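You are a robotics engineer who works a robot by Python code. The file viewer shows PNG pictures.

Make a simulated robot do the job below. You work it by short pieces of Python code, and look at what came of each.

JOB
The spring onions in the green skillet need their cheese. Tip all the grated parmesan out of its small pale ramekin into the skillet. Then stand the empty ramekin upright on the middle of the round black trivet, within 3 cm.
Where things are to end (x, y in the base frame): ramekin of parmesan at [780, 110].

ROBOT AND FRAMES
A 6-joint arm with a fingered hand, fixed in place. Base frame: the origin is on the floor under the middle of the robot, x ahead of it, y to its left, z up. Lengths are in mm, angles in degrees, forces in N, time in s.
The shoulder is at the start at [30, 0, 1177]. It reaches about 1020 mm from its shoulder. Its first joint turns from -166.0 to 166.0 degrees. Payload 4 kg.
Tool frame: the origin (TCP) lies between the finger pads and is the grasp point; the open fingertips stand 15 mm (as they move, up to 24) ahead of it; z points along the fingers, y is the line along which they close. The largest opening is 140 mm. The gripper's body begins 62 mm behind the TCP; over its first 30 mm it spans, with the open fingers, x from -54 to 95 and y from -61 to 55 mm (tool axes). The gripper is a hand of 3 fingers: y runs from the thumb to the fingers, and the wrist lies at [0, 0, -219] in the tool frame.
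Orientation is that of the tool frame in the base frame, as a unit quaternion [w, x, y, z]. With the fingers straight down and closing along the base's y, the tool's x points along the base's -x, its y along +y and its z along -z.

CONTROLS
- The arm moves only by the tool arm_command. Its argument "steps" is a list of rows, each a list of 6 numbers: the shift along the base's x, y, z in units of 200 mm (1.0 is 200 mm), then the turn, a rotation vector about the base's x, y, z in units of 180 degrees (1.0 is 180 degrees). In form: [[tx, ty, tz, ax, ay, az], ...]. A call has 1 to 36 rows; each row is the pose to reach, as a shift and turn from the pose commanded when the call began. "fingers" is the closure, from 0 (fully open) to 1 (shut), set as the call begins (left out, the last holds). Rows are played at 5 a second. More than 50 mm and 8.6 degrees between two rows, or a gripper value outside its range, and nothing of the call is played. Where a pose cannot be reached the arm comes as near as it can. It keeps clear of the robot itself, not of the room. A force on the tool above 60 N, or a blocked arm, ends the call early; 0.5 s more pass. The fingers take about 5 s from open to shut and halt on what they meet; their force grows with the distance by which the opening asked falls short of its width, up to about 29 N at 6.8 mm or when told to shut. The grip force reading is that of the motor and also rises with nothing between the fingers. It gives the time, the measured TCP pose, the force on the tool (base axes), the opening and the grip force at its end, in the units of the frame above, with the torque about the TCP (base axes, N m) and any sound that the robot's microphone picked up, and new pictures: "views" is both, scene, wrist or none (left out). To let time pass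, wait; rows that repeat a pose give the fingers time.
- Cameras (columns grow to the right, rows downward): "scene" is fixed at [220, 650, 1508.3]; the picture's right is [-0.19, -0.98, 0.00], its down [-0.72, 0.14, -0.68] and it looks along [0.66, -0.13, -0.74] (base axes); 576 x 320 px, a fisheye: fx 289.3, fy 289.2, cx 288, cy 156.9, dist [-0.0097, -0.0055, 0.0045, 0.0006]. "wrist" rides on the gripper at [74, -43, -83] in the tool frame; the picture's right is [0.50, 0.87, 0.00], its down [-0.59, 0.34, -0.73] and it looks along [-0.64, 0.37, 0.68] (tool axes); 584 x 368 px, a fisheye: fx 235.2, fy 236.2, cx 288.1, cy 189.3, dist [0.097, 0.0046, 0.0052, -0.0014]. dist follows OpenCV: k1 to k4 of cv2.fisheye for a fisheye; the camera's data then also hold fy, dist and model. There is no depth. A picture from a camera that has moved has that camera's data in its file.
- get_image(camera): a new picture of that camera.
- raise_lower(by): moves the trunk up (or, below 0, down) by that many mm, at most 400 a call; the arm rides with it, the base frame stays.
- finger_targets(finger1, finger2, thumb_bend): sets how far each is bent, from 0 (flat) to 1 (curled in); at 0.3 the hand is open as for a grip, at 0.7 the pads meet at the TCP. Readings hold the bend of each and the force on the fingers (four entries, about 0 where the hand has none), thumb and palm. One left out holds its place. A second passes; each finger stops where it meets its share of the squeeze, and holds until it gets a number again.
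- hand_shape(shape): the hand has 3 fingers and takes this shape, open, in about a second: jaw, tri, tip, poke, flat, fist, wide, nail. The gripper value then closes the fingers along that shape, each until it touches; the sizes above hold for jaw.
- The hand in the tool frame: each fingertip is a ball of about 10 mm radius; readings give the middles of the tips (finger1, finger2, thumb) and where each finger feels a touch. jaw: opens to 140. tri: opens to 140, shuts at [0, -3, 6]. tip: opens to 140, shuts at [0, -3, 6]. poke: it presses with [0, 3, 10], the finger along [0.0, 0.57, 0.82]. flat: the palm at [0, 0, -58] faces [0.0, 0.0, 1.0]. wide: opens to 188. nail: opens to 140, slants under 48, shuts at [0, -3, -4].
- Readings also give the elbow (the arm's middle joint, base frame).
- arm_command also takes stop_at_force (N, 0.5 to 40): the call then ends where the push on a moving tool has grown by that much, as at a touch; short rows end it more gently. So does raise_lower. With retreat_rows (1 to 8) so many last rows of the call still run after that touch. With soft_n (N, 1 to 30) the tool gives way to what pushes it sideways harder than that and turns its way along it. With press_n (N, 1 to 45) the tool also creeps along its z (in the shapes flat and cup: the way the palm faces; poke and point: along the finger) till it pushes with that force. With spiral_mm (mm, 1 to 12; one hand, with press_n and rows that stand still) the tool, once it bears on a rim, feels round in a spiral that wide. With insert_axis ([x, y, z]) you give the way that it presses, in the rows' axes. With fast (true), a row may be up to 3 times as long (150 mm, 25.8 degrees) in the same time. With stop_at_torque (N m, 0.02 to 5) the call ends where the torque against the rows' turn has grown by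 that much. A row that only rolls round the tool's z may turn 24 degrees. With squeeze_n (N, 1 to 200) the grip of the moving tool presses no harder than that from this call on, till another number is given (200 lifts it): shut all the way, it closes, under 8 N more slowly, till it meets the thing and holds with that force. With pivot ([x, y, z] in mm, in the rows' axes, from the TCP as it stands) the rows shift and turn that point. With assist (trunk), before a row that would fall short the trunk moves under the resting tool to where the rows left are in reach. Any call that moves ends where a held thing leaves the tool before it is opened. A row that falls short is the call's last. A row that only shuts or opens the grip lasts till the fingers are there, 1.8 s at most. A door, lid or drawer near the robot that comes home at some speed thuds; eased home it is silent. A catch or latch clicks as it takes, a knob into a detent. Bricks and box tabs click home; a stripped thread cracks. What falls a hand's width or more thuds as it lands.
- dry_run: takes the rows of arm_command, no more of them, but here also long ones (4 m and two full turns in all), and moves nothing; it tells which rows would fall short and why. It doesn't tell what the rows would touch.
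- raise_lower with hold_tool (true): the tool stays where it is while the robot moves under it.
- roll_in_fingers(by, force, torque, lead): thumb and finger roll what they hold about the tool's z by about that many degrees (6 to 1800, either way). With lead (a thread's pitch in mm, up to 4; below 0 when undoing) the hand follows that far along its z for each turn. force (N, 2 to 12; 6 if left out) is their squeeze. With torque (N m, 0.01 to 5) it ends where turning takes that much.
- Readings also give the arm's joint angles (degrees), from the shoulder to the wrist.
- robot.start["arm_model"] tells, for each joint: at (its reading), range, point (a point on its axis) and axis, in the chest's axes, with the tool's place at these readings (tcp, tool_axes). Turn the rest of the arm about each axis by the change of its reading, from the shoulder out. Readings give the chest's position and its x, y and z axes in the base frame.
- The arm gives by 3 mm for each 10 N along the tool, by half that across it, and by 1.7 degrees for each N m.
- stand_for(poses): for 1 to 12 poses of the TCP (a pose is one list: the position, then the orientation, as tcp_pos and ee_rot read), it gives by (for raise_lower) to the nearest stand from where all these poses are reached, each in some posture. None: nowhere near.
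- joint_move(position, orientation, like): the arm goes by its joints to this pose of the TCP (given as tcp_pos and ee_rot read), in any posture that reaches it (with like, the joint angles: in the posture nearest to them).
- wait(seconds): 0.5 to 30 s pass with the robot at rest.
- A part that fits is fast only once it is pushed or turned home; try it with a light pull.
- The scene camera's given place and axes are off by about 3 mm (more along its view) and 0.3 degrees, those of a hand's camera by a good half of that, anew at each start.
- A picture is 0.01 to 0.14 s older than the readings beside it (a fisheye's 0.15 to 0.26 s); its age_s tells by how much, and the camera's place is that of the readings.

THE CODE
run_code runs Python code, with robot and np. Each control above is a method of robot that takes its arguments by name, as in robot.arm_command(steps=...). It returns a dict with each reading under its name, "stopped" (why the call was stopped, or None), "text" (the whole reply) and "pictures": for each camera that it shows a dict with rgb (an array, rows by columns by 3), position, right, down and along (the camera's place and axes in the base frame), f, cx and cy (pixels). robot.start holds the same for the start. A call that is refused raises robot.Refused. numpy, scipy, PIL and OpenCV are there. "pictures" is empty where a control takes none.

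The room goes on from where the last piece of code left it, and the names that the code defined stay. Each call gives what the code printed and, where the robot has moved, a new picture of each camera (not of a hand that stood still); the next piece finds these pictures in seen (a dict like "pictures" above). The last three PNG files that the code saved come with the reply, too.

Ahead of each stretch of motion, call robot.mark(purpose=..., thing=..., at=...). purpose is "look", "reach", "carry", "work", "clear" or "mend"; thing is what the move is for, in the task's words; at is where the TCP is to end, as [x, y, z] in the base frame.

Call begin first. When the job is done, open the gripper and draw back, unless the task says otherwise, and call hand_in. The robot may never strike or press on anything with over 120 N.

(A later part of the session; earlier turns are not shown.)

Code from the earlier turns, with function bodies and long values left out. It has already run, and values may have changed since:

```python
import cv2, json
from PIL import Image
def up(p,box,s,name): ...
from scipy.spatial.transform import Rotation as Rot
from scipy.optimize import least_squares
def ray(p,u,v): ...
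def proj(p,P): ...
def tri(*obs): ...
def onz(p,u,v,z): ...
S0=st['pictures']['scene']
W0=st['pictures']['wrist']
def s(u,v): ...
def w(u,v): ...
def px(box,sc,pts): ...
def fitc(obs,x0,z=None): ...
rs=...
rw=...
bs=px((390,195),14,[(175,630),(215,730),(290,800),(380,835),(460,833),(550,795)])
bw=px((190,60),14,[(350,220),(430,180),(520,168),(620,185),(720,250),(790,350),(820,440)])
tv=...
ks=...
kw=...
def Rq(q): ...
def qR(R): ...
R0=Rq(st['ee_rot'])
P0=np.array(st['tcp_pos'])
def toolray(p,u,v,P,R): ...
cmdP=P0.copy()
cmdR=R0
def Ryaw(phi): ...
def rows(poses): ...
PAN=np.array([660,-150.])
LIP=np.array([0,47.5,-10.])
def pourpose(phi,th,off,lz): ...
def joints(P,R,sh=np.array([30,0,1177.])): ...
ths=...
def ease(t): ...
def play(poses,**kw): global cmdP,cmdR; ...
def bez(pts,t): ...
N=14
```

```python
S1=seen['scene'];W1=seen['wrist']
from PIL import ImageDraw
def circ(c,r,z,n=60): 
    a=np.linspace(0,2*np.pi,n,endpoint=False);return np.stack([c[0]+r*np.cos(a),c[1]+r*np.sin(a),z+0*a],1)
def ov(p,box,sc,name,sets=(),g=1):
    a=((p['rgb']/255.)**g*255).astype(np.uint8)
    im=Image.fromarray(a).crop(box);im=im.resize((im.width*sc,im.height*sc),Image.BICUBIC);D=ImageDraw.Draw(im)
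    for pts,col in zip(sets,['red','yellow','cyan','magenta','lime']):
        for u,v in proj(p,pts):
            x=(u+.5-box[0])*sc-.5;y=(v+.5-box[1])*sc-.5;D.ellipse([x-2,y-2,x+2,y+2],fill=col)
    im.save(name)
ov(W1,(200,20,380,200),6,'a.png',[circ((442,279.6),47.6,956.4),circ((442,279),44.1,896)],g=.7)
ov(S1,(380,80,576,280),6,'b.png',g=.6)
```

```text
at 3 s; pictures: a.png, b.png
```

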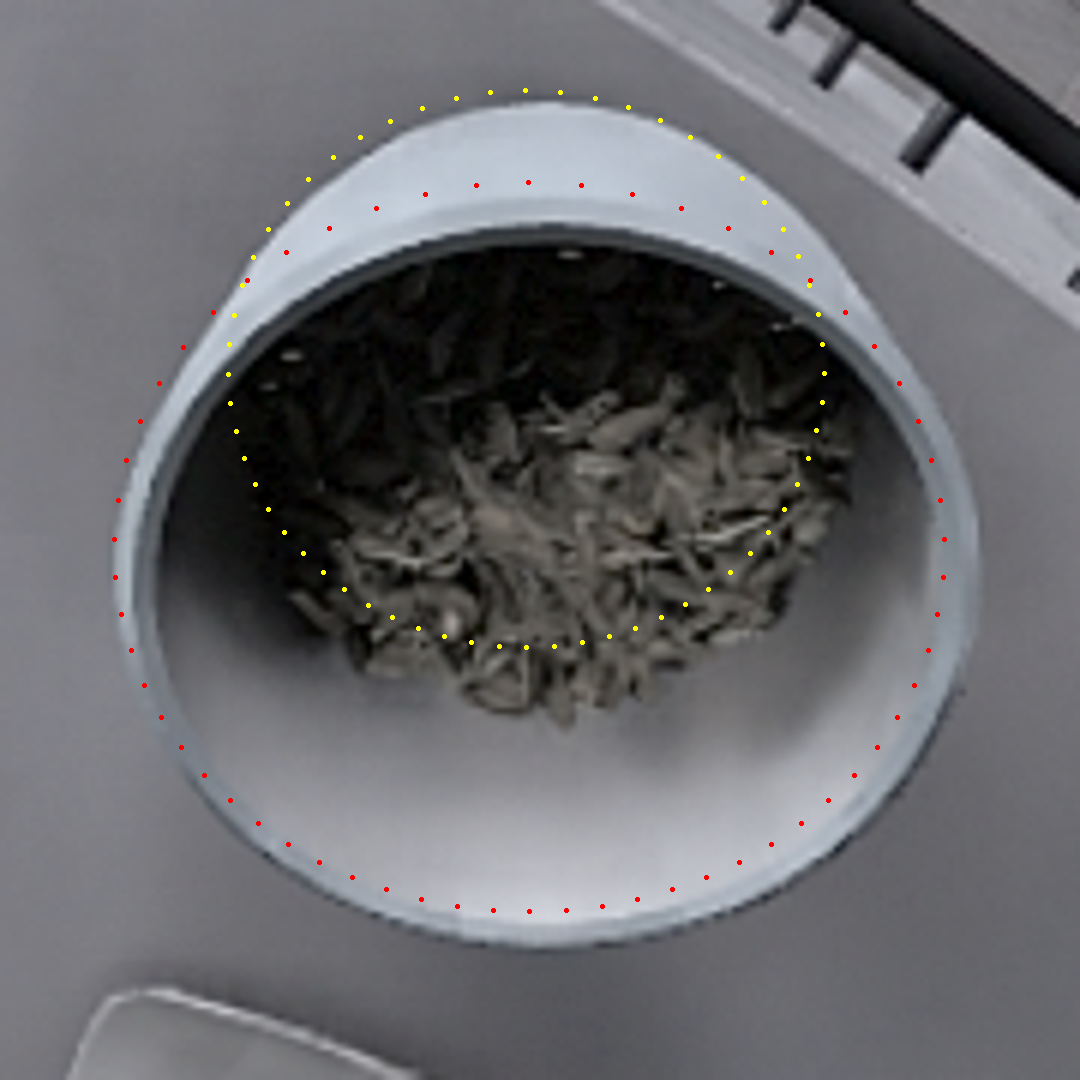

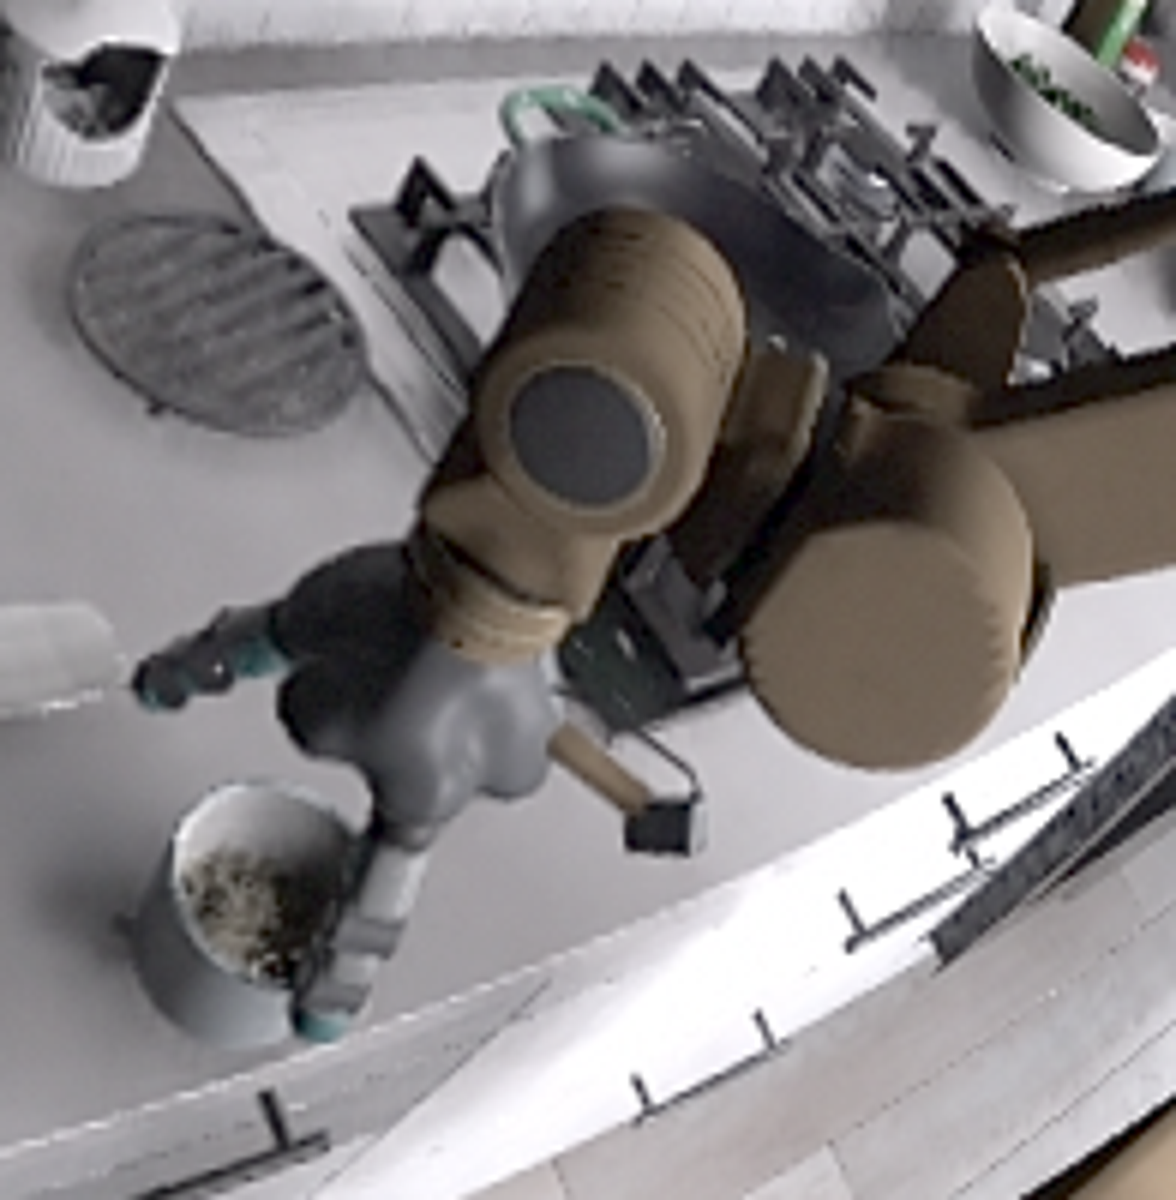

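```python
rw1=px((200,20),6,[(113,580),(125,480),(170,385),(250,295),(400,217),(550,197),(700,222),(850,305),(935,400),(980,560),(960,690),(880,820),(740,915),(550,950),(380,915),(240,835),(150,720)])
print(fitc([(S0,rs),(W0,rw),(W1,rw1)],[441,280,47,956]),fitc([(W0,rw),(W1,rw1)],[441,280,47,956]),fitc([(S0,rs),(W1,rw1)],[441,280,47,956]))
bw1=px((200,20),6,[(300,205),(380,140),(460,110),(550,100),(640,114),(720,152),(800,220)])
print(fitc([(S0,bs),(W0,bw),(W1,bw1)],[441,280,42,900]))
for z in (954,958,962):print(z,fitc([(W1,rw1)],[441,280,47,956],z))
for z in (896,900,904):print(z,fitc([(W1,bw1)],[441,280,47,956],z))
print('spat neck',tri(s(264,772),w(948,627),(W1,288,221)))
W=cmdP+[0,0,219];h=np.array([np.cos(np.radians(34.2)),np.sin(np.radians(34.2)),0]);sd=np.cross([0,0,1],h)
a=np.linspace(0,2*np.pi,40)
def ring(c,r): return c+r*np.outer(np.cos(a),h)+r*np.outer(np.sin(a),[0,0,1])
ov(S1,(380,80,576,280),6,'b.png',[ring(W+sd*45,30),ring(W-sd*45,30),ring(W-h*130+sd*45,42),[W+sd*k for k in range(-80,81,10)]],g=.6)
```

```text
(array([440.5, 281.4,  47.8, 961. ]), np.float64(1.79)) (array([437.5, 279.5,  46.4, 968.2]), np.float64(0.65)) (array([440.2, 282.5,  47.9, 961.3]), np.float64(1.65))
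(array([441. , 279.8,  43.8, 897.9]), np.float64(1.01))
954 (array([445.7, 284.4,  51.4]), np.float64(0.46))
958 (array([443.6, 283.1,  50. ]), np.float64(0.44))
962 (array([441.4, 281.8,  48.6]), np.float64(0.43))
896 (array([445.3, 283.6,  48. ]), np.float64(0.12))
900 (array([443.8, 282.7,  47.1]), np.float64(0.12))
904 (array([442.3, 281.8,  46.1]), np.float64(0.12))
spat neck (array([598.6, 368.4, 910.7]), [2.3, 3.5, 2.1])
at 3 s; pictures: b.png
```

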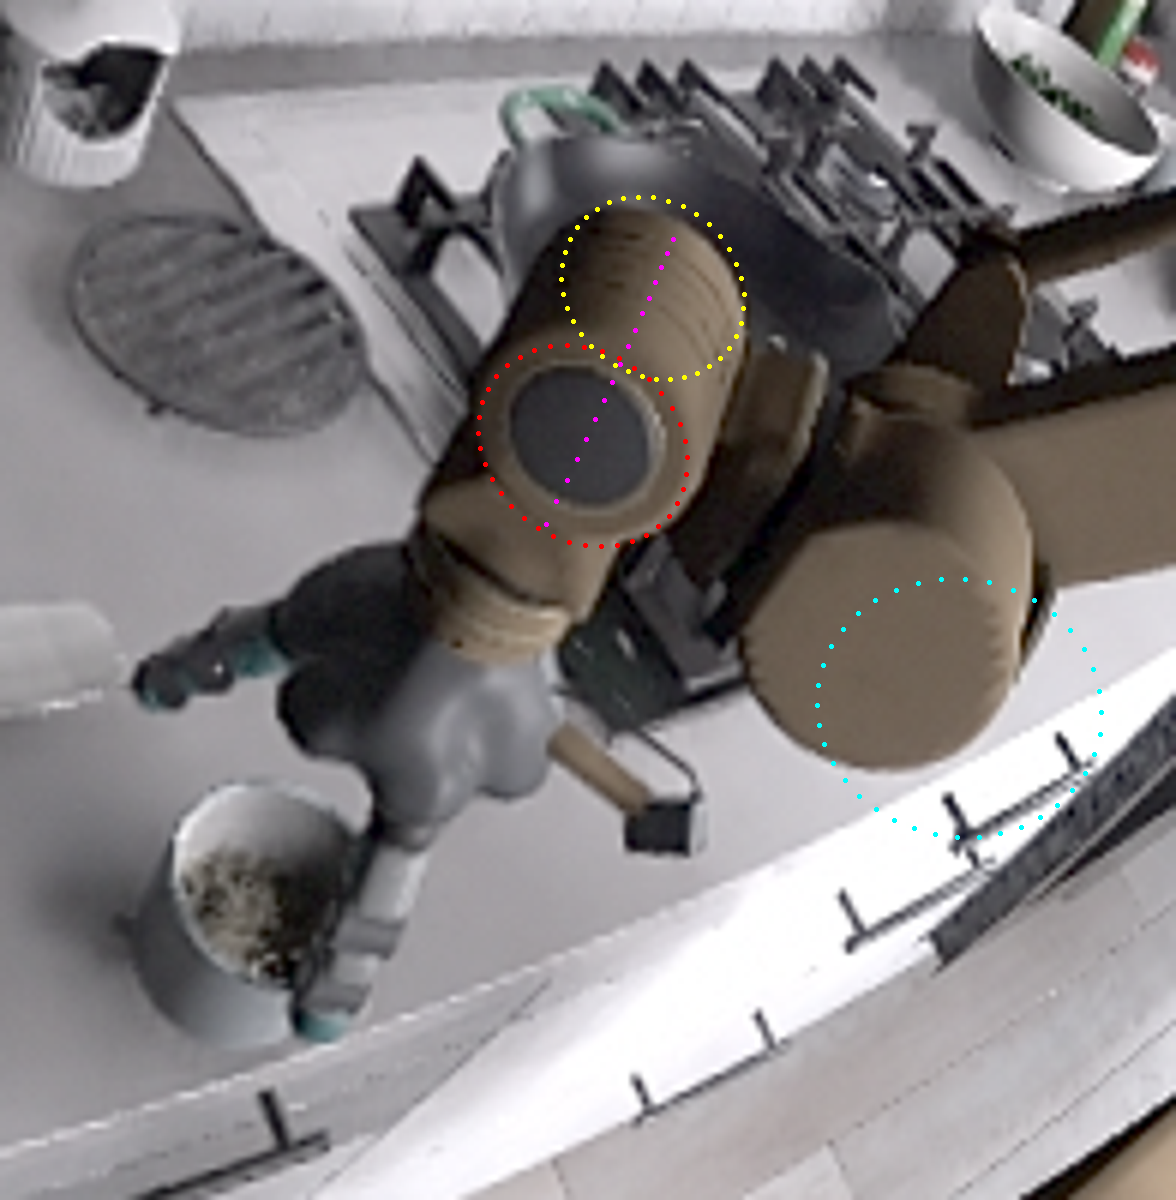

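```python
g=robot.get_image(camera='wrist');W1b=g['pictures']['wrist'];print(W1['position'],W1b['position'])
A=cv2.cvtColor(W1['rgb'],cv2.COLOR_RGB2GRAY)[20:200,200:380].astype(np.float32);B=cv2.cvtColor(W1b['rgb'],cv2.COLOR_RGB2GRAY)[20:200,200:380].astype(np.float32)
print(cv2.phaseCorrelate(A,B))
def adj(p,e):
    M=np.array([p['right'],p['down'],p['along']]).T
    M2=M@Rot.from_rotvec(np.radians(e[3:6])).as_matrix()
    q=dict(p);q['position']=p['position']+M@e[:3];q['right'],q['down'],q['along']=M2.T;return q
def cres(p,pts,c):
    out=[]
    for u,v in pts:
        f=lambda u,v:(lambda o,d:np.hypot(*(o+d*(c[3]-o[2])/d[2])[:2]-c[:2])-c[2])(*ray(p,u,v))
        f0=f(u,v);gr=np.hypot(f(u+.1,v)-f0,f(u,v+.1)-f0)/.1;out.append(f0/gr)
    return out
pts=[([603,366,905],[s(264,772),w(948,627),(W1,288,221)]),([478,24,900],[s(727,815),w(483,246)]),([372,207,790],[s(537,1081),w(884,151)]),([372,408,790],[s(280,1163),w(1176,296),(W1,403,66)])]
def res(q):
    es,ew=q[:6],q[6:12];c=q[12:16];r=list(es/[3,3,5,.3,.3,.3])+list(ew/[1.7,1.7,3,.17,.17,.17])
    C=lambda p: adj(p,es if p is S0 else ew)
    for p,pp in ((S0,rs),(W0,rw),(W1,rw1)): r+=list(np.array(cres(C(p),pp,c))/.7)
    for i,(X,ob) in enumerate(pts):
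        for p,u,v in ob: r+=list((proj(C(p),q[16+3*i:19+3*i])[0]-[u,v])/.8)
    return r
so=least_squares(res,[0]*12+[440,281,47,961]+sum([x for x,_ in pts],[]));print(so.x.round(2),so.cost)
ES,EW=so.x[:6],so.x[6:12]
Sa=adj(S0,ES);Wa=adj(W0,EW)
print('bot',fitc([(Sa,bs),(Wa,bw),(adj(W1,EW),bw1)],[441,280,42,900]))
print('skillet',fitc([(Sa,ks),(Wa,kw)],[650,-120,130,990]))
for z in (910,920,930): print('trivet',z,fitc([(Sa,tv)],[780,110,80,900],z))
```

```text
[ 368.8  237.6 1098.1] [ 368.8  237.6 1098.1]
((-0.00809769963562701, -0.009458878794191605), 0.9930870624236119)
[ 1.5600e+00 -1.9300e+00  2.3000e-01  8.0000e-02  1.5000e-01 -7.0000e-02
  6.9000e-01 -3.1000e-01  7.7000e-01 -1.9000e-01  8.0000e-02 -1.3000e-01
  4.3920e+02  2.8122e+02  4.6860e+01  9.6640e+02  5.9510e+02  3.6855e+02
  9.1600e+02  4.7281e+02  3.3330e+01  9.1418e+02  3.7081e+02  2.1081e+02
  8.0521e+02  3.7127e+02  4.0810e+02  8.0497e+02] 11.54969999660393
bot (array([439.1, 280.7,  43.4, 907.5]), np.float64(0.48))
skillet (array([ 649.4, -136.7,  148.1, 1015.3]), np.float64(6.77))
trivet 910 (array([791.6,  96.9,  90.8]), np.float64(1.3))
trivet 920 (array([782.1, 106.1,  89.3]), np.float64(1.28))
trivet 930 (array([772.5, 115.3,  87.7]), np.float64(1.26))
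at 3 s; pictures: none, as the robot has not moved
```

```python
G=np.array([439.2,281.2,955.5])
robot.mark(purpose='reach',thing='ramekin of parmesan',at=G.tolist())
N=6;p0=cmdP.copy()
r=play([(p0+(G-p0)*ease(i/N),R0) for i in range(1,N+1)],fingers=0.14)
if r['stopped'] is None and abs(r['force'][2])<2:
    r=play([(G,R0)],fingers=1.0,squeeze_n=16)
```

```text
stopped: None
time: 5.0
tcp_pos: [438.7, 280.4, 956.2]
ee_rot: [0.0, 0.0, 1.0, 0.0]
force: [0.0, 0.3, 0.1]
torque: [-0.04, 0.0, 0.0]
finger_gap: 120.3
finger_force: 0.1
shape: jaw
bend: [0.37, 0.36, 0.36]
finger forces: [0.0, 0.1, 0.1, 0.1, 0.1, 0.1]
fingertips: [[59.9, 33.9, 6.1], [-59.8, 35.1, 6.7], [0.2, -70.3, 6.4]]
joint angles: [-34.6, 37.9, 0.0, 149.1, 0.0, 90.0, -55.4]
elbow: [216.0, 129.9, 1464.5]
joints allow a turn about the tool's z of: [220.0, -110.0]
trunk travel left (down, up): [-176.0, 414.0]
chest position: [-0.4, 0.6, 1177.2]
chest axes: [[1.0, 0.0, -0.0001], [0.0, 1.0, -0.0002], [0.0001, 0.0002, 1.0]]
stopped: None
time: 7.2
tcp_pos: [438.8, 280.3, 956.0]
ee_rot: [0.0, 0.0, 1.0, 0.0]
force: [-0.5, -1.0, 0.6]
mean force: [-0.2, -0.34, 0.09]
torque: [0.04, -0.02, 0.0]
finger_gap: 86.2
finger_force: 16.4
shape: jaw
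bend: [0.46, 0.45, 0.45]
finger forces: [12.6, 13.4, 0.1, 0.0, 13.6, 0.0]
fingertips: [[44.8, 25.8, 6.4], [-47.4, 27.2, 6.3], [-0.2, -54.8, 5.8]]
touch: [[38.0, 24.0, 5.2], [-40.3, 22.1, 5.1], [-0.7, -47.1, 5.0]]
joint angles: [-34.6, 38.0, 0.0, 149.1, 0.0, 90.0, -55.4]
elbow: [216.0, 129.9, 1464.5]
joints allow a turn about the tool's z of: [220.0, -110.0]
trunk travel left (down, up): [-176.0, 414.0]
chest position: [-0.2, 0.6, 1177.2]
chest axes: [[1.0, 0.0, -0.0002], [0.0, 1.0, -0.0002], [0.0002, 0.0002, 1.0]]
at 7 s; pictures: scene, wrist
```

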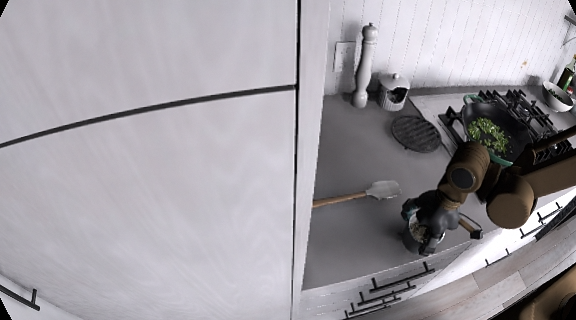

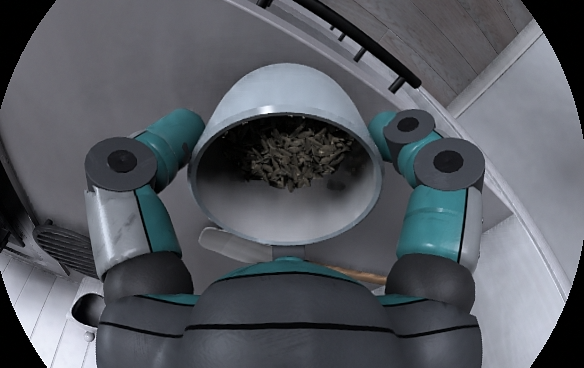

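```python
W2=seen['wrist'];S2=seen['scene'];r2=r
PAN=np.array([652,-140.])
T=np.array([652,-155,1100.])
robot.mark(purpose='carry',thing='ramekin of parmesan',at=T.tolist())
def arc(pts,N):
    C=np.array([bez(pts,t) for t in np.linspace(0,1,400)]);L=np.r_[0,np.cumsum(np.linalg.norm(np.diff(C,axis=0),axis=1))]
    return [np.array([np.interp(ease(i/N)*L[-1],L,C[:,k]) for k in range(3)]) for i in range(1,N+1)]
path=arc([G,G+[0,0,150],[480,200,1130],T],22)
print(np.round(path))
r=play([(p,R0) for p in path])
```

```text
[[ 4.390e+02  2.810e+02  9.590e+02]
 [ 4.390e+02  2.810e+02  9.690e+02]
 [ 4.400e+02  2.800e+02  9.850e+02]
 [ 4.410e+02  2.770e+02  1.006e+03]
 [ 4.450e+02  2.700e+02  1.030e+03]
 [ 4.510e+02  2.570e+02  1.055e+03]
 [ 4.620e+02  2.350e+02  1.077e+03]
 [ 4.760e+02  2.060e+02  1.092e+03]
 [ 4.920e+02  1.740e+02  1.101e+03]
 [ 5.090e+02  1.390e+02  1.107e+03]
 [ 5.260e+02  1.040e+02  1.110e+03]
 [ 5.430e+02  6.900e+01  1.111e+03]
 [ 5.600e+02  3.400e+01  1.111e+03]
 [ 5.760e+02  1.000e+00  1.110e+03]
 [ 5.920e+02 -3.100e+01  1.109e+03]
 [ 6.060e+02 -6.000e+01  1.107e+03]
 [ 6.190e+02 -8.700e+01  1.105e+03]
 [ 6.300e+02 -1.100e+02  1.104e+03]
 [ 6.390e+02 -1.290e+02  1.102e+03]
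 [ 6.460e+02 -1.430e+02  1.101e+03]
 [ 6.500e+02 -1.520e+02  1.100e+03]
 [ 6.520e+02 -1.550e+02  1.100e+03]]
stopped: None
time: 12.2
tcp_pos: [651.8, -155.1, 1101.1]
ee_rot: [0.0, 0.0, 1.0, 0.0]
force: [0.6, 0.4, -1.9]
torque: [0.04, 0.01, 0.0]
finger_gap: 86.1
finger_force: 16.1
shape: jaw
bend: [0.46, 0.45, 0.45]
finger forces: [12.5, 13.4, 0.1, 0.1, 13.5, 0.0]
fingertips: [[44.8, 25.8, 6.4], [-47.4, 27.2, 6.3], [-0.2, -54.8, 5.8]]
touch: [[38.2, 22.6, 5.0], [-39.9, 21.9, 4.5], [-1.4, -46.9, 4.8]]
joint angles: [14.0, 40.0, 0.0, 113.8, 0.0, 90.0, -104.0]
elbow: [257.3, -53.7, 1456.3]
joints allow a turn about the tool's z of: [270.0, -60.0]
trunk travel left (down, up): [-176.0, 414.0]
chest position: [-0.0, 0.4, 1177.2]
chest axes: [[1.0, 0.0, -0.0004], [0.0, 1.0, 0.0], [0.0004, 0.0, 1.0]]
at 12 s; pictures: scene, wrist
```

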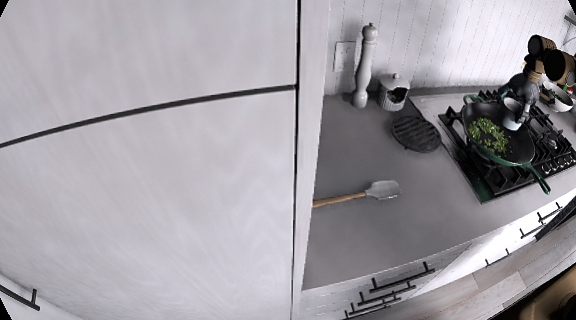

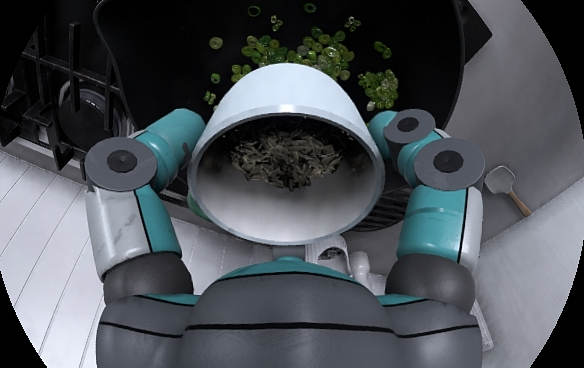

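```python
W3=adj(seen['wrist'],EW);S3=adj(seen['scene'],ES);r3=r
ov(W3,(0,0,584,368),3,'a.png',[circ((649.4,-136.7),148,1015)],g=.45)
ov(S3,(430,75,576,210),8,'b.png',[circ((649.4,-136.7),148,1015)],g=.6)
ov(Wa,(0,30,130,200),7,'c.png',[circ((649.4,-136.7),148,1015)],g=.5)
```

```text
at 12 s; pictures: a.png, b.png, c.png
```

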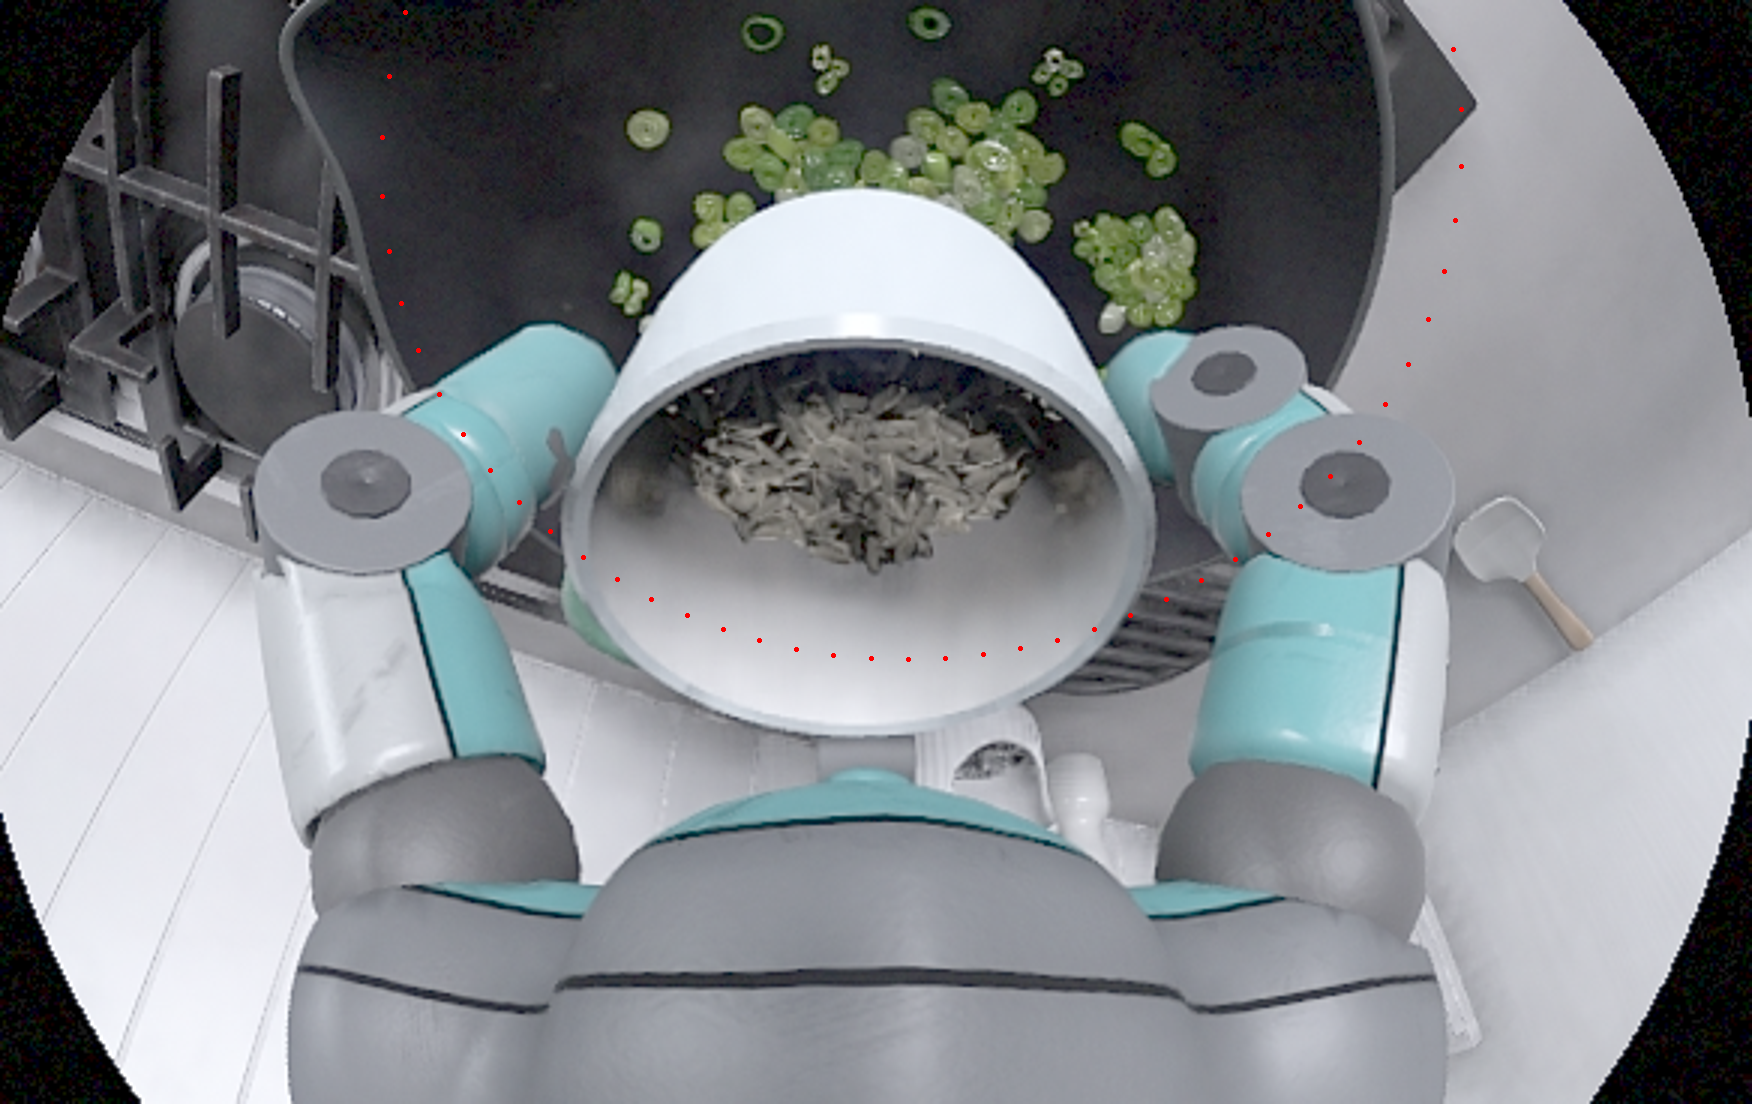

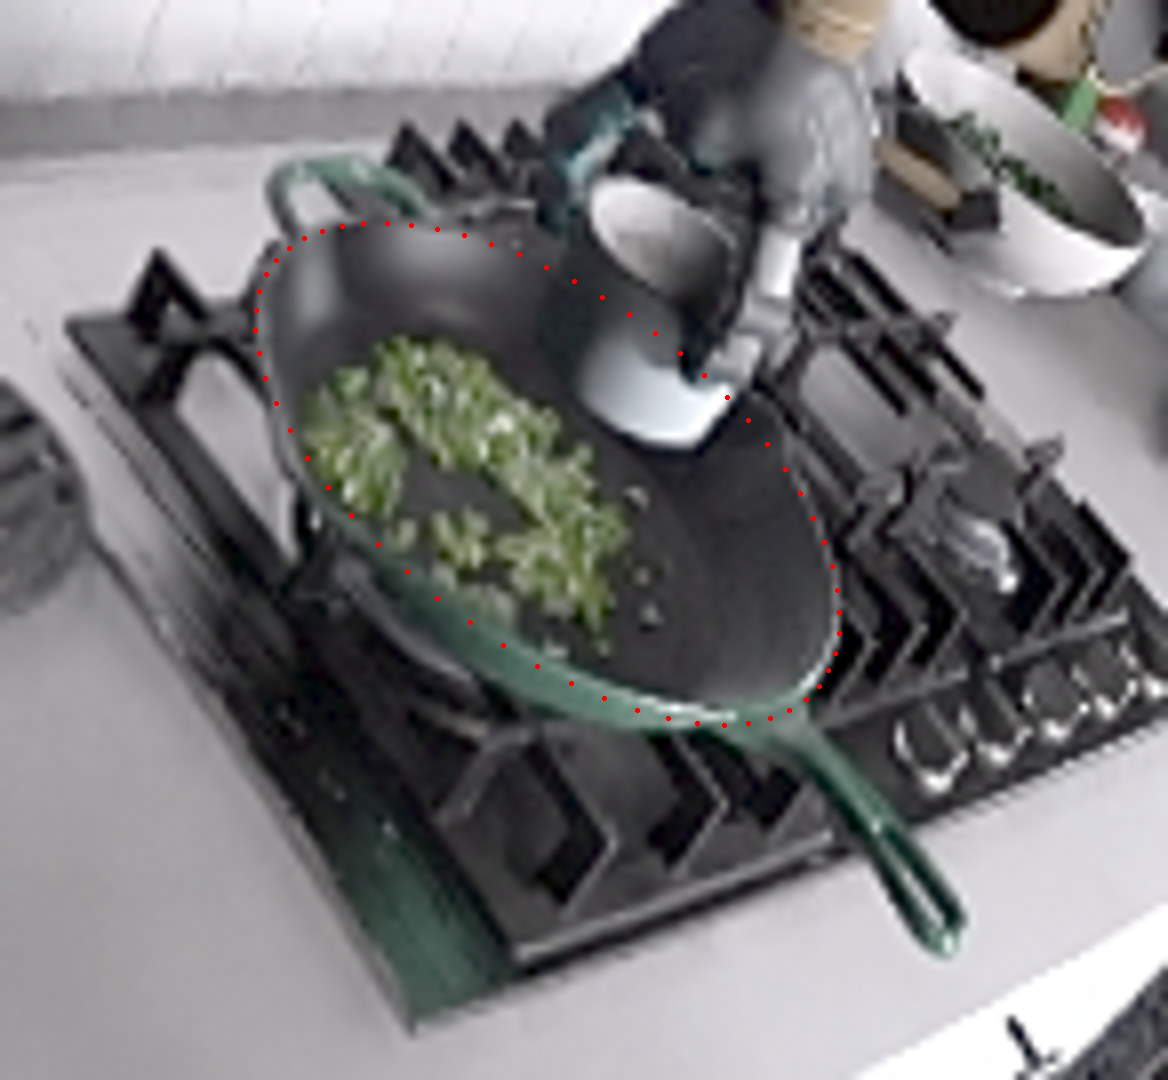

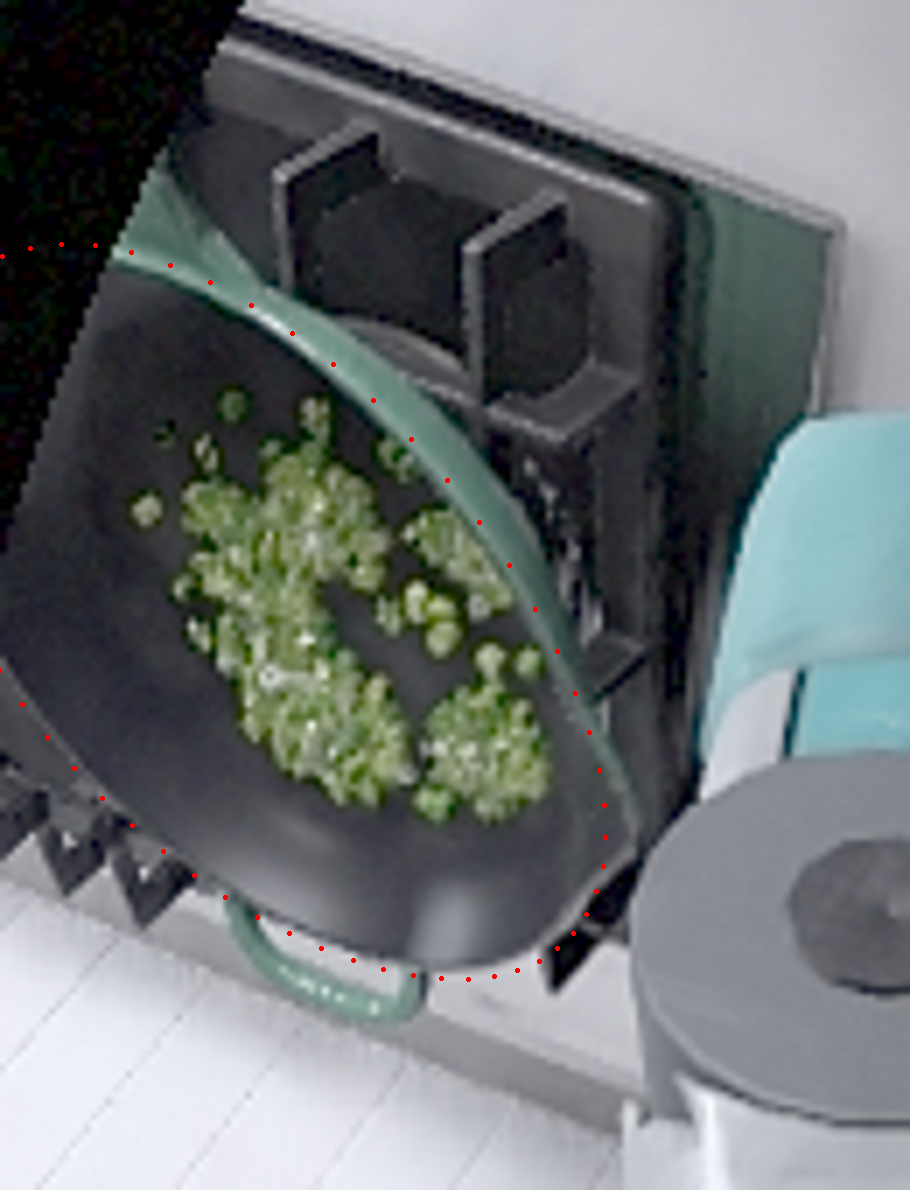

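```python
k3=px((0,0),3,[(362,270),(385,335),(410,385),(1360,0),(1385,100),(1388,200),(1370,300),(1337,385),(1200,555),(1150,583)])
ks=px((430,75),8,[(258,300),(290,240),(380,220),(480,235),(820,530),(838,610),(820,680),(720,712),(620,692),(500,635),(420,580)])
kw=px((0,30),7,[(120,260),(260,315),(370,405),(470,520),(540,955),(450,968),(350,945),(250,900),(150,835),(60,755)])
print(fitc([(S3,ks),(Wa,kw),(W3,k3)],[650,-140,148,1010]))
print('spoutL',tri((S3,*px((430,75),8,[(290,480)])[0]),(Wa,*px((0,30),7,[(635,835)])[0])))
print('spoutR',tri((S3,*px((430,75),8,[(770,400)])[0]),(W3,*px((0,0),3,[(283,50)])[0])))
print('onion',tri((S3,*px((430,75),8,[(637,495)])[0]),(Wa,*px((0,30),7,[(146,510)])[0]),(W3,*px((0,0),3,[(648,129)])[0])))
print('onion',tri((S3,*px((430,75),8,[(652,613)])[0]),(Wa,*px((0,30),7,[(231,404)])[0]),(W3,*px((0,0),3,[(929,22)])[0])))
for q in [(310,500),(310,700),(490,750),(450,550),(380,620)]: print(onz(Wa,*px((0,30),7,[q])[0],968))
rr=px((0,0),3,[(563,530),(590,430),(700,350),(860,318),(1020,350),(1120,430),(1155,520),(1120,620),(1000,710),(860,737),(720,712),(610,635)])
print([fitc([(W3,rr)],[652,-155,47,0],z)[0]-np.r_[r3['tcp_pos'][:2],0] for z in (1109,1111,1113)])
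```

```text
(array([ 658.7, -149. ,  148.6, 1007.1]), np.float64(3.13))
spoutL (array([ 660.6,   21.1, 1011.3]), [1.3, 1.3])
spoutR (array([ 654.4, -311.7, 1017.3]), [2.8, 2.8])
onion (array([ 652.1, -227.9,  970. ]), [3.8, 4.0, 0.5])
onion (array([ 588.5, -173.4,  970.8]), [4.0, 4.2, 0.5])
[ 614.4 -140.5  968. ]
[ 713.7 -159.   968. ]
[701.2 -73.2 968. ]
[611.9 -79.9 968. ]
[ 657.3 -116.2  968. ]
[array([ 3.3, -0.8, 47.6]), array([ 1.3, -1.9, 46.3]), array([-0.7, -3. , 45. ])]
at 12 s; pictures: none, as the robot has not moved
```

```python
PAN=np.array([657,-147.]);LIP=np.array([0,45,-10.])
an=np.radians(np.arange(0,360,2.));rad=150+20*np.exp(-((np.degrees(an)-89)/8)**2)
rimP=np.stack([PAN[0]+rad*np.cos(an),PAN[1]+rad*np.sin(an),0*an+1015],1)
prof=np.array([(50,0),(50,45),(-10,48),(-58,55),(-115,55),(-135,42),(-155,30),(-175,35),(-189,50),(-250,50),(-250,0)],float)
pp=np.concatenate([np.linspace(a,b,20) for a,b in zip(prof,prof[1:])])
def clear(P,R):
    X=R.inv().apply(rimP-P);q=np.stack([X[:,2],np.hypot(X[:,0],X[:,1])],1)
    d=np.linalg.norm(q[:,None]-pp[None],axis=2).min(1)
    ins=(q[:,0]<50)&(q[:,0]>-250)&(q[:,1]<np.interp(-q[:,0],-prof[1:-1,0],prof[1:-1,1]))
    return np.where(ins,-d,d).min()
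for phi in (90,105):
    for th,off in ((70,15),(80,15),(90,15),(100,15),(110,18),(120,22),(130,28),(140,32),(150,35)):
        lz=1260
        while clear(*pourpose(phi,th,off,lz-1))>15 and lz>1000: lz-=1
        P,R=pourpose(phi,th,off,lz);print(phi,th,lz,(P+R.apply([0,0,-219])).round())
```

```text
90 70 1000 [ 657.   49. 1114.]
90 80 1000 [ 657.   66. 1081.]
90 90 1018 [ 657.   77. 1063.]
90 100 1047 [ 657.   82. 1055.]
90 110 1085 [ 657.   83. 1056.]
90 120 1124 [ 657.   78. 1058.]
90 130 1160 [ 657.   70. 1060.]
90 140 1211 [ 657.   54. 1080.]
90 150 1239 [ 657.   31. 1081.]
105 70 1000 [ 606.   42. 1114.]
105 80 1000 [ 602.   59. 1081.]
105 90 1024 [ 599.   69. 1069.]
105 100 1046 [ 598.   74. 1054.]
105 110 1068 [ 598.   75. 1039.]
105 120 1091 [ 599.   71. 1025.]
105 130 1144 [ 601.   63. 1044.]
105 140 1188 [ 605.   47. 1057.]
105 150 1241 [ 611.   25. 1083.]
at 12 s; pictures: none, as the robot has not moved
```

```python
from scipy.interpolate import PchipInterpolator as PC
LZ=PC([0,45,70,90,100,110,120,130,140,150],[1110,1072,1052,1044,1051,1071,1100,1146,1190,1241])
OFF=PC([0,70,100,110,120,130,140,150],[35,12,13,17,22,28,32,35])
def pose_th(th):
    k=ease(min(th/70,1));phi=90+15*k
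    P,R=pourpose(phi,th,float(OFF(th)),float(LZ(th)))
    return P+(1-k)*(T-pourpose(90,0,35,1110)[0]),R
TH=PC([0,3,12,20,30],[0,8,56,80,100])(np.arange(1,31))
poses=[pose_th(t) for t in TH]
print(np.round(np.diff(np.r_[0,TH]),1),min(clear(*p) for p in poses))
d=robot.dry_run(steps=rows(poses));print(d['text'])
if 'every row' in d['text']:
    robot.mark(purpose='work',thing='ramekin of parmesan: tip into the green skillet',at=poses[-1][0].tolist())
    r=play(poses)
```

```text
[2.2 2.7 3.1 3.9 4.9 5.6 6.  6.2 6.1 5.8 5.2 4.3 3.7 3.4 3.2 3.  2.9 2.7
 2.6 2.5 2.4 2.3 2.3 2.2 2.1 2.  1.9 1.8 1.6 1.5] 21.01781003281223
every row is in reach
fingertips at the last pose, as now bent (base frame): [[613.0, -158.0, 1073.0], [702.0, -134.0, 1072.0], [653.0, -133.0, 1153.0]]
stopped: None
time: 18.7
tcp_pos: [653.6, -138.1, 1097.2]
ee_rot: [-0.1, 0.085, -0.637, 0.759]
force: [-0.5, 0.7, -2.4]
torque: [0.09, 0.03, 0.0]
finger_gap: 86.2
finger_force: 16.1
shape: jaw
bend: [0.46, 0.45, 0.45]
finger forces: [14.1, 15.2, 0.0, 0.0, 13.6, 0.1]
fingertips: [[44.7, 26.1, 5.8], [-45.3, 27.4, 5.8], [0.5, -54.8, 5.7]]
touch: [[37.9, 23.5, 5.2], [-38.7, 23.1, 5.1], [-0.7, -47.2, 5.0]]
joint angles: [-7.2, 60.1, 0.0, 152.4, -100.0, 82.2, -88.6]
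elbow: [342.9, 38.7, 1359.8]
joints allow a turn about the tool's z of: [260.0, -80.0]
trunk travel left (down, up): [-176.0, 414.0]
chest position: [0.1, 0.4, 1177.2]
chest axes: [[1.0, 0.0, -0.0006], [0.0, 1.0, 0.0], [0.0006, 0.0, 1.0]]
at 19 s; pictures: scene, wrist
```

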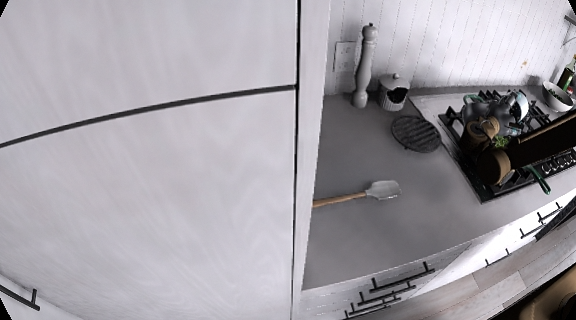

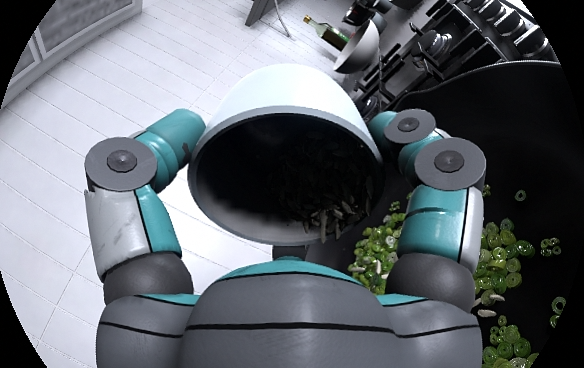

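```python
ov(seen['wrist'],(150,40,584,368),3,'a.png',g=.45)
ov(seen['scene'],(430,75,576,210),8,'b.png',g=.6)
```

```text
at 19 s; pictures: a.png, b.png
```

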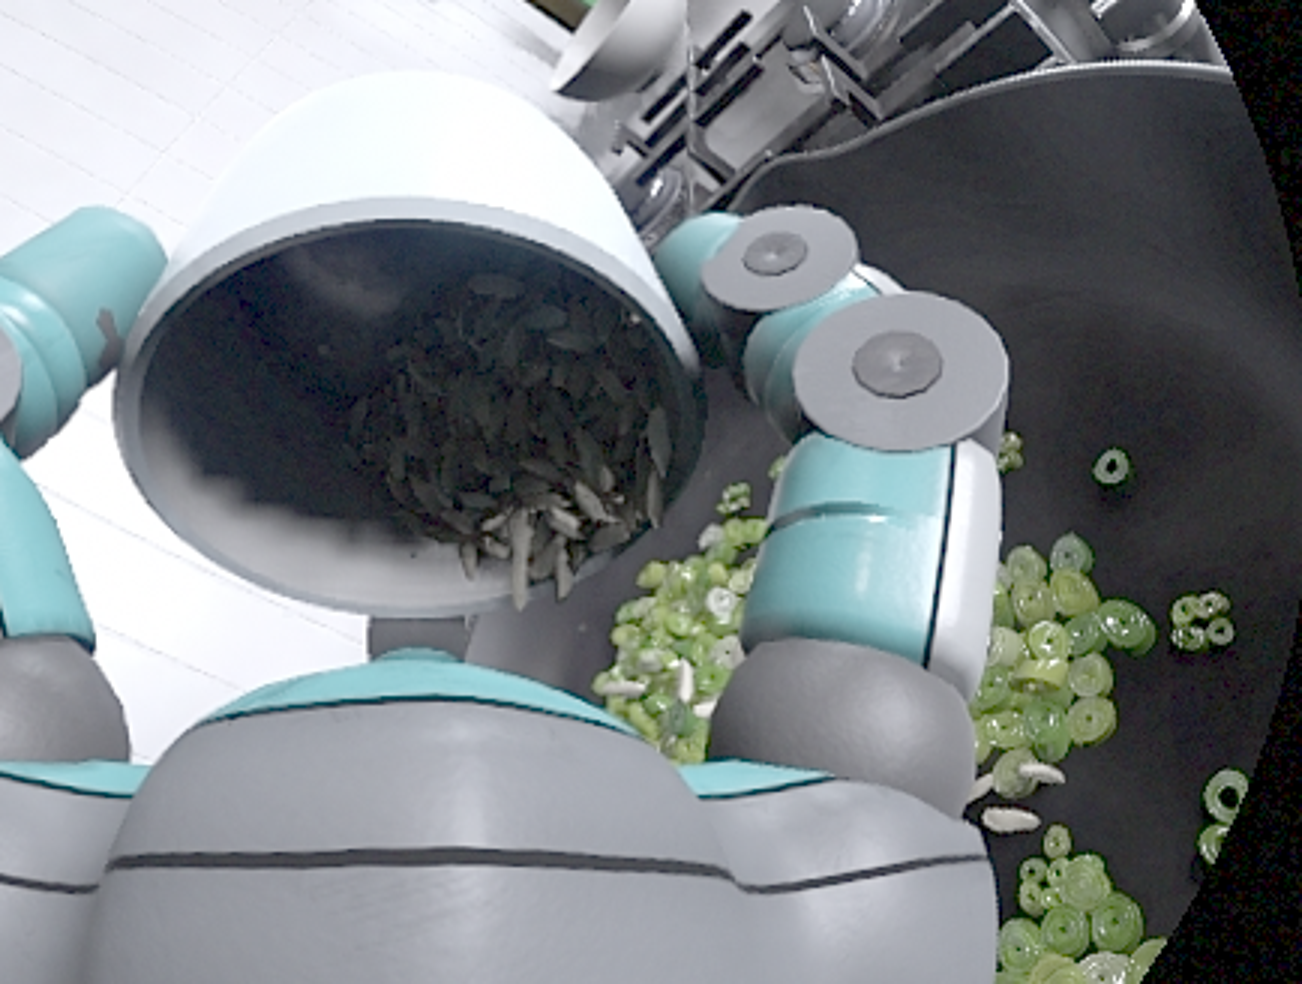

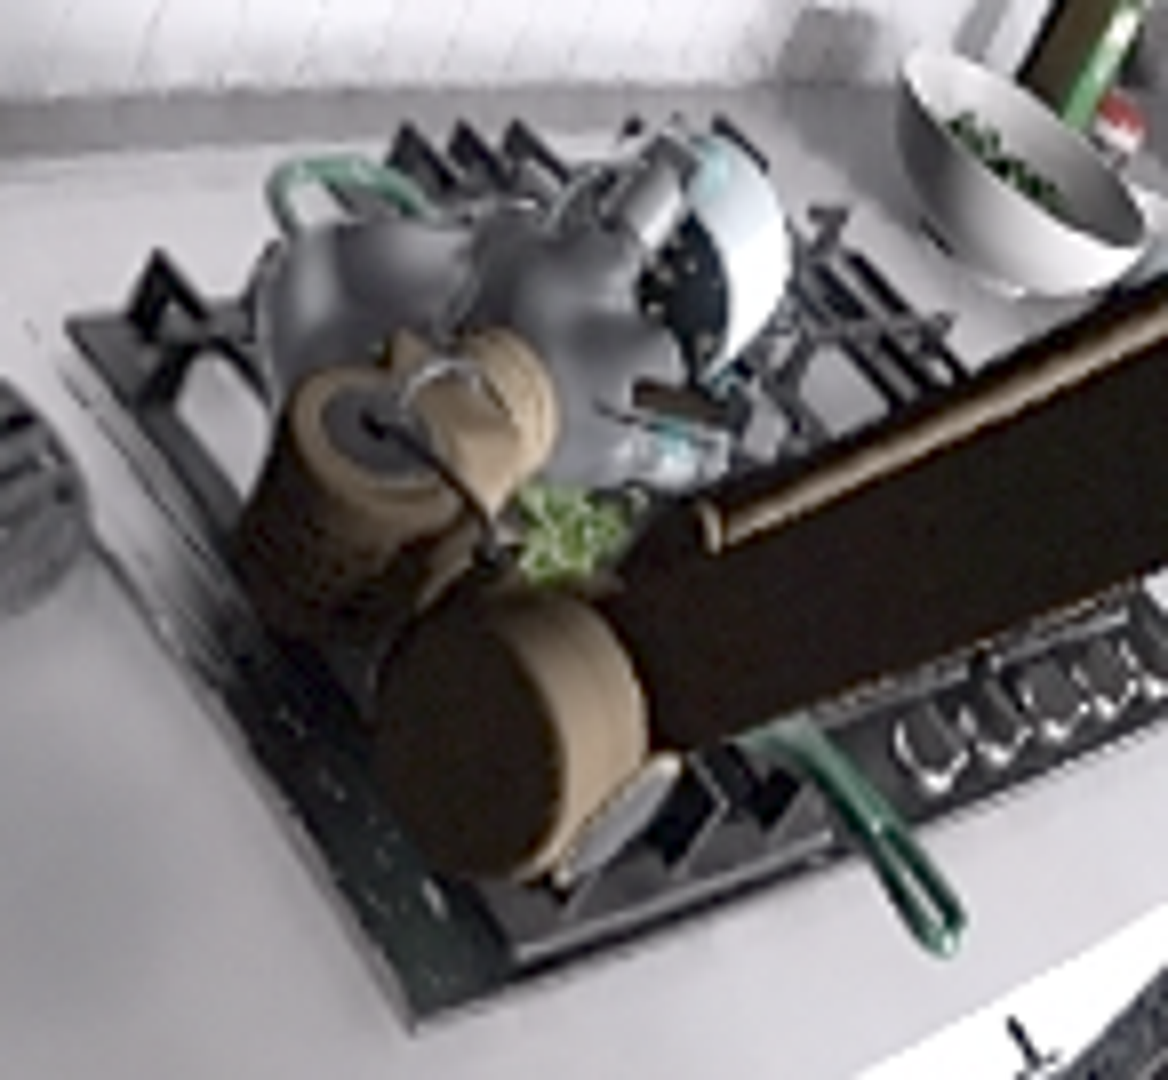

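```python
TH=np.linspace(100,126,21)[1:]
poses=[pose_th(t) for t in TH]
print(min(clear(*p) for p in poses))
d=robot.dry_run(steps=rows(poses));print(d['text'])
if 'every row' in d['text']:
    robot.mark(purpose='work',thing='ramekin of parmesan: tip into the green skillet',at=poses[-1][0].tolist())
    r=play(poses)
```

```text
14.768016159187729
every row is in reach
fingertips at the last pose, as now bent (base frame): [[607.0, -135.0, 1151.0], [695.0, -112.0, 1151.0], [639.0, -78.0, 1217.0]]
stopped: None
time: 24.4
tcp_pos: [646.1, -104.6, 1169.6]
ee_rot: [-0.118, 0.059, -0.45, 0.883]
force: [0.0, -0.1, -1.1]
torque: [0.06, 0.01, 0.0]
finger_gap: 86.2
finger_force: 16.3
shape: jaw
bend: [0.46, 0.46, 0.45]
finger forces: [12.4, 15.1, 0.1, 0.0, 14.0, 0.1]
fingertips: [[44.7, 26.1, 5.8], [-45.3, 27.4, 5.8], [0.5, -54.8, 5.7]]
touch: [[38.2, 22.8, 4.9], [-39.9, 23.0, 5.7], [-1.7, -47.2, 5.6]]
joint angles: [-6.7, 63.1, 0.0, 153.6, -126.2, 83.3, -85.0]
elbow: [352.6, 39.3, 1341.0]
joints allow a turn about the tool's z of: [250.0, -80.0]
trunk travel left (down, up): [-176.0, 414.0]
chest position: [-0.0, 0.6, 1177.2]
chest axes: [[1.0, 0.0, -0.0004], [0.0, 1.0, -0.0002], [0.0004, 0.0002, 1.0]]
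at 24 s; pictures: scene, wrist
```

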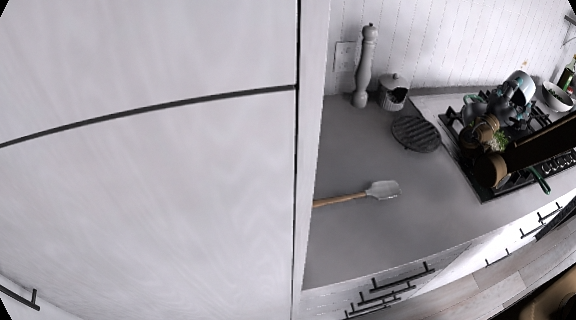

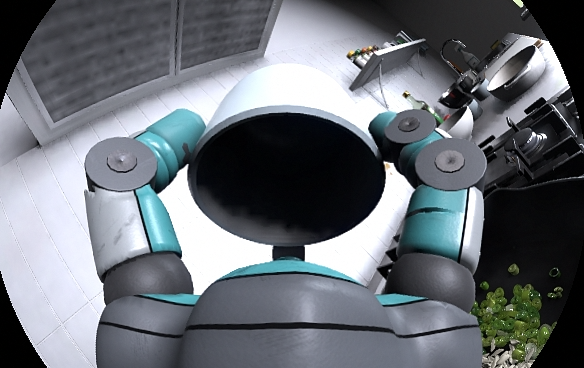

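```python
def avg(cam,n=4):
    ps=[robot.get_image(camera=cam)['pictures'][cam] for i in range(n)]+[seen[cam]]
    q=dict(ps[0]);q['rgb']=np.mean([p['rgb'].astype(float) for p in ps],0);return q
Wv=avg('wrist',3)
q=dict(Wv);q['rgb']=np.clip(Wv['rgb']*4,0,255)
ov(q,(175,90,400,260),6,'a.png',g=.55)
ov(seen['scene'],(430,55,576,210),8,'b.png',g=.5)
ov(Wv,(400,180,584,368),5,'c.png',g=.6)
```

```text
at 24 s; pictures: a.png, b.png, c.png
```

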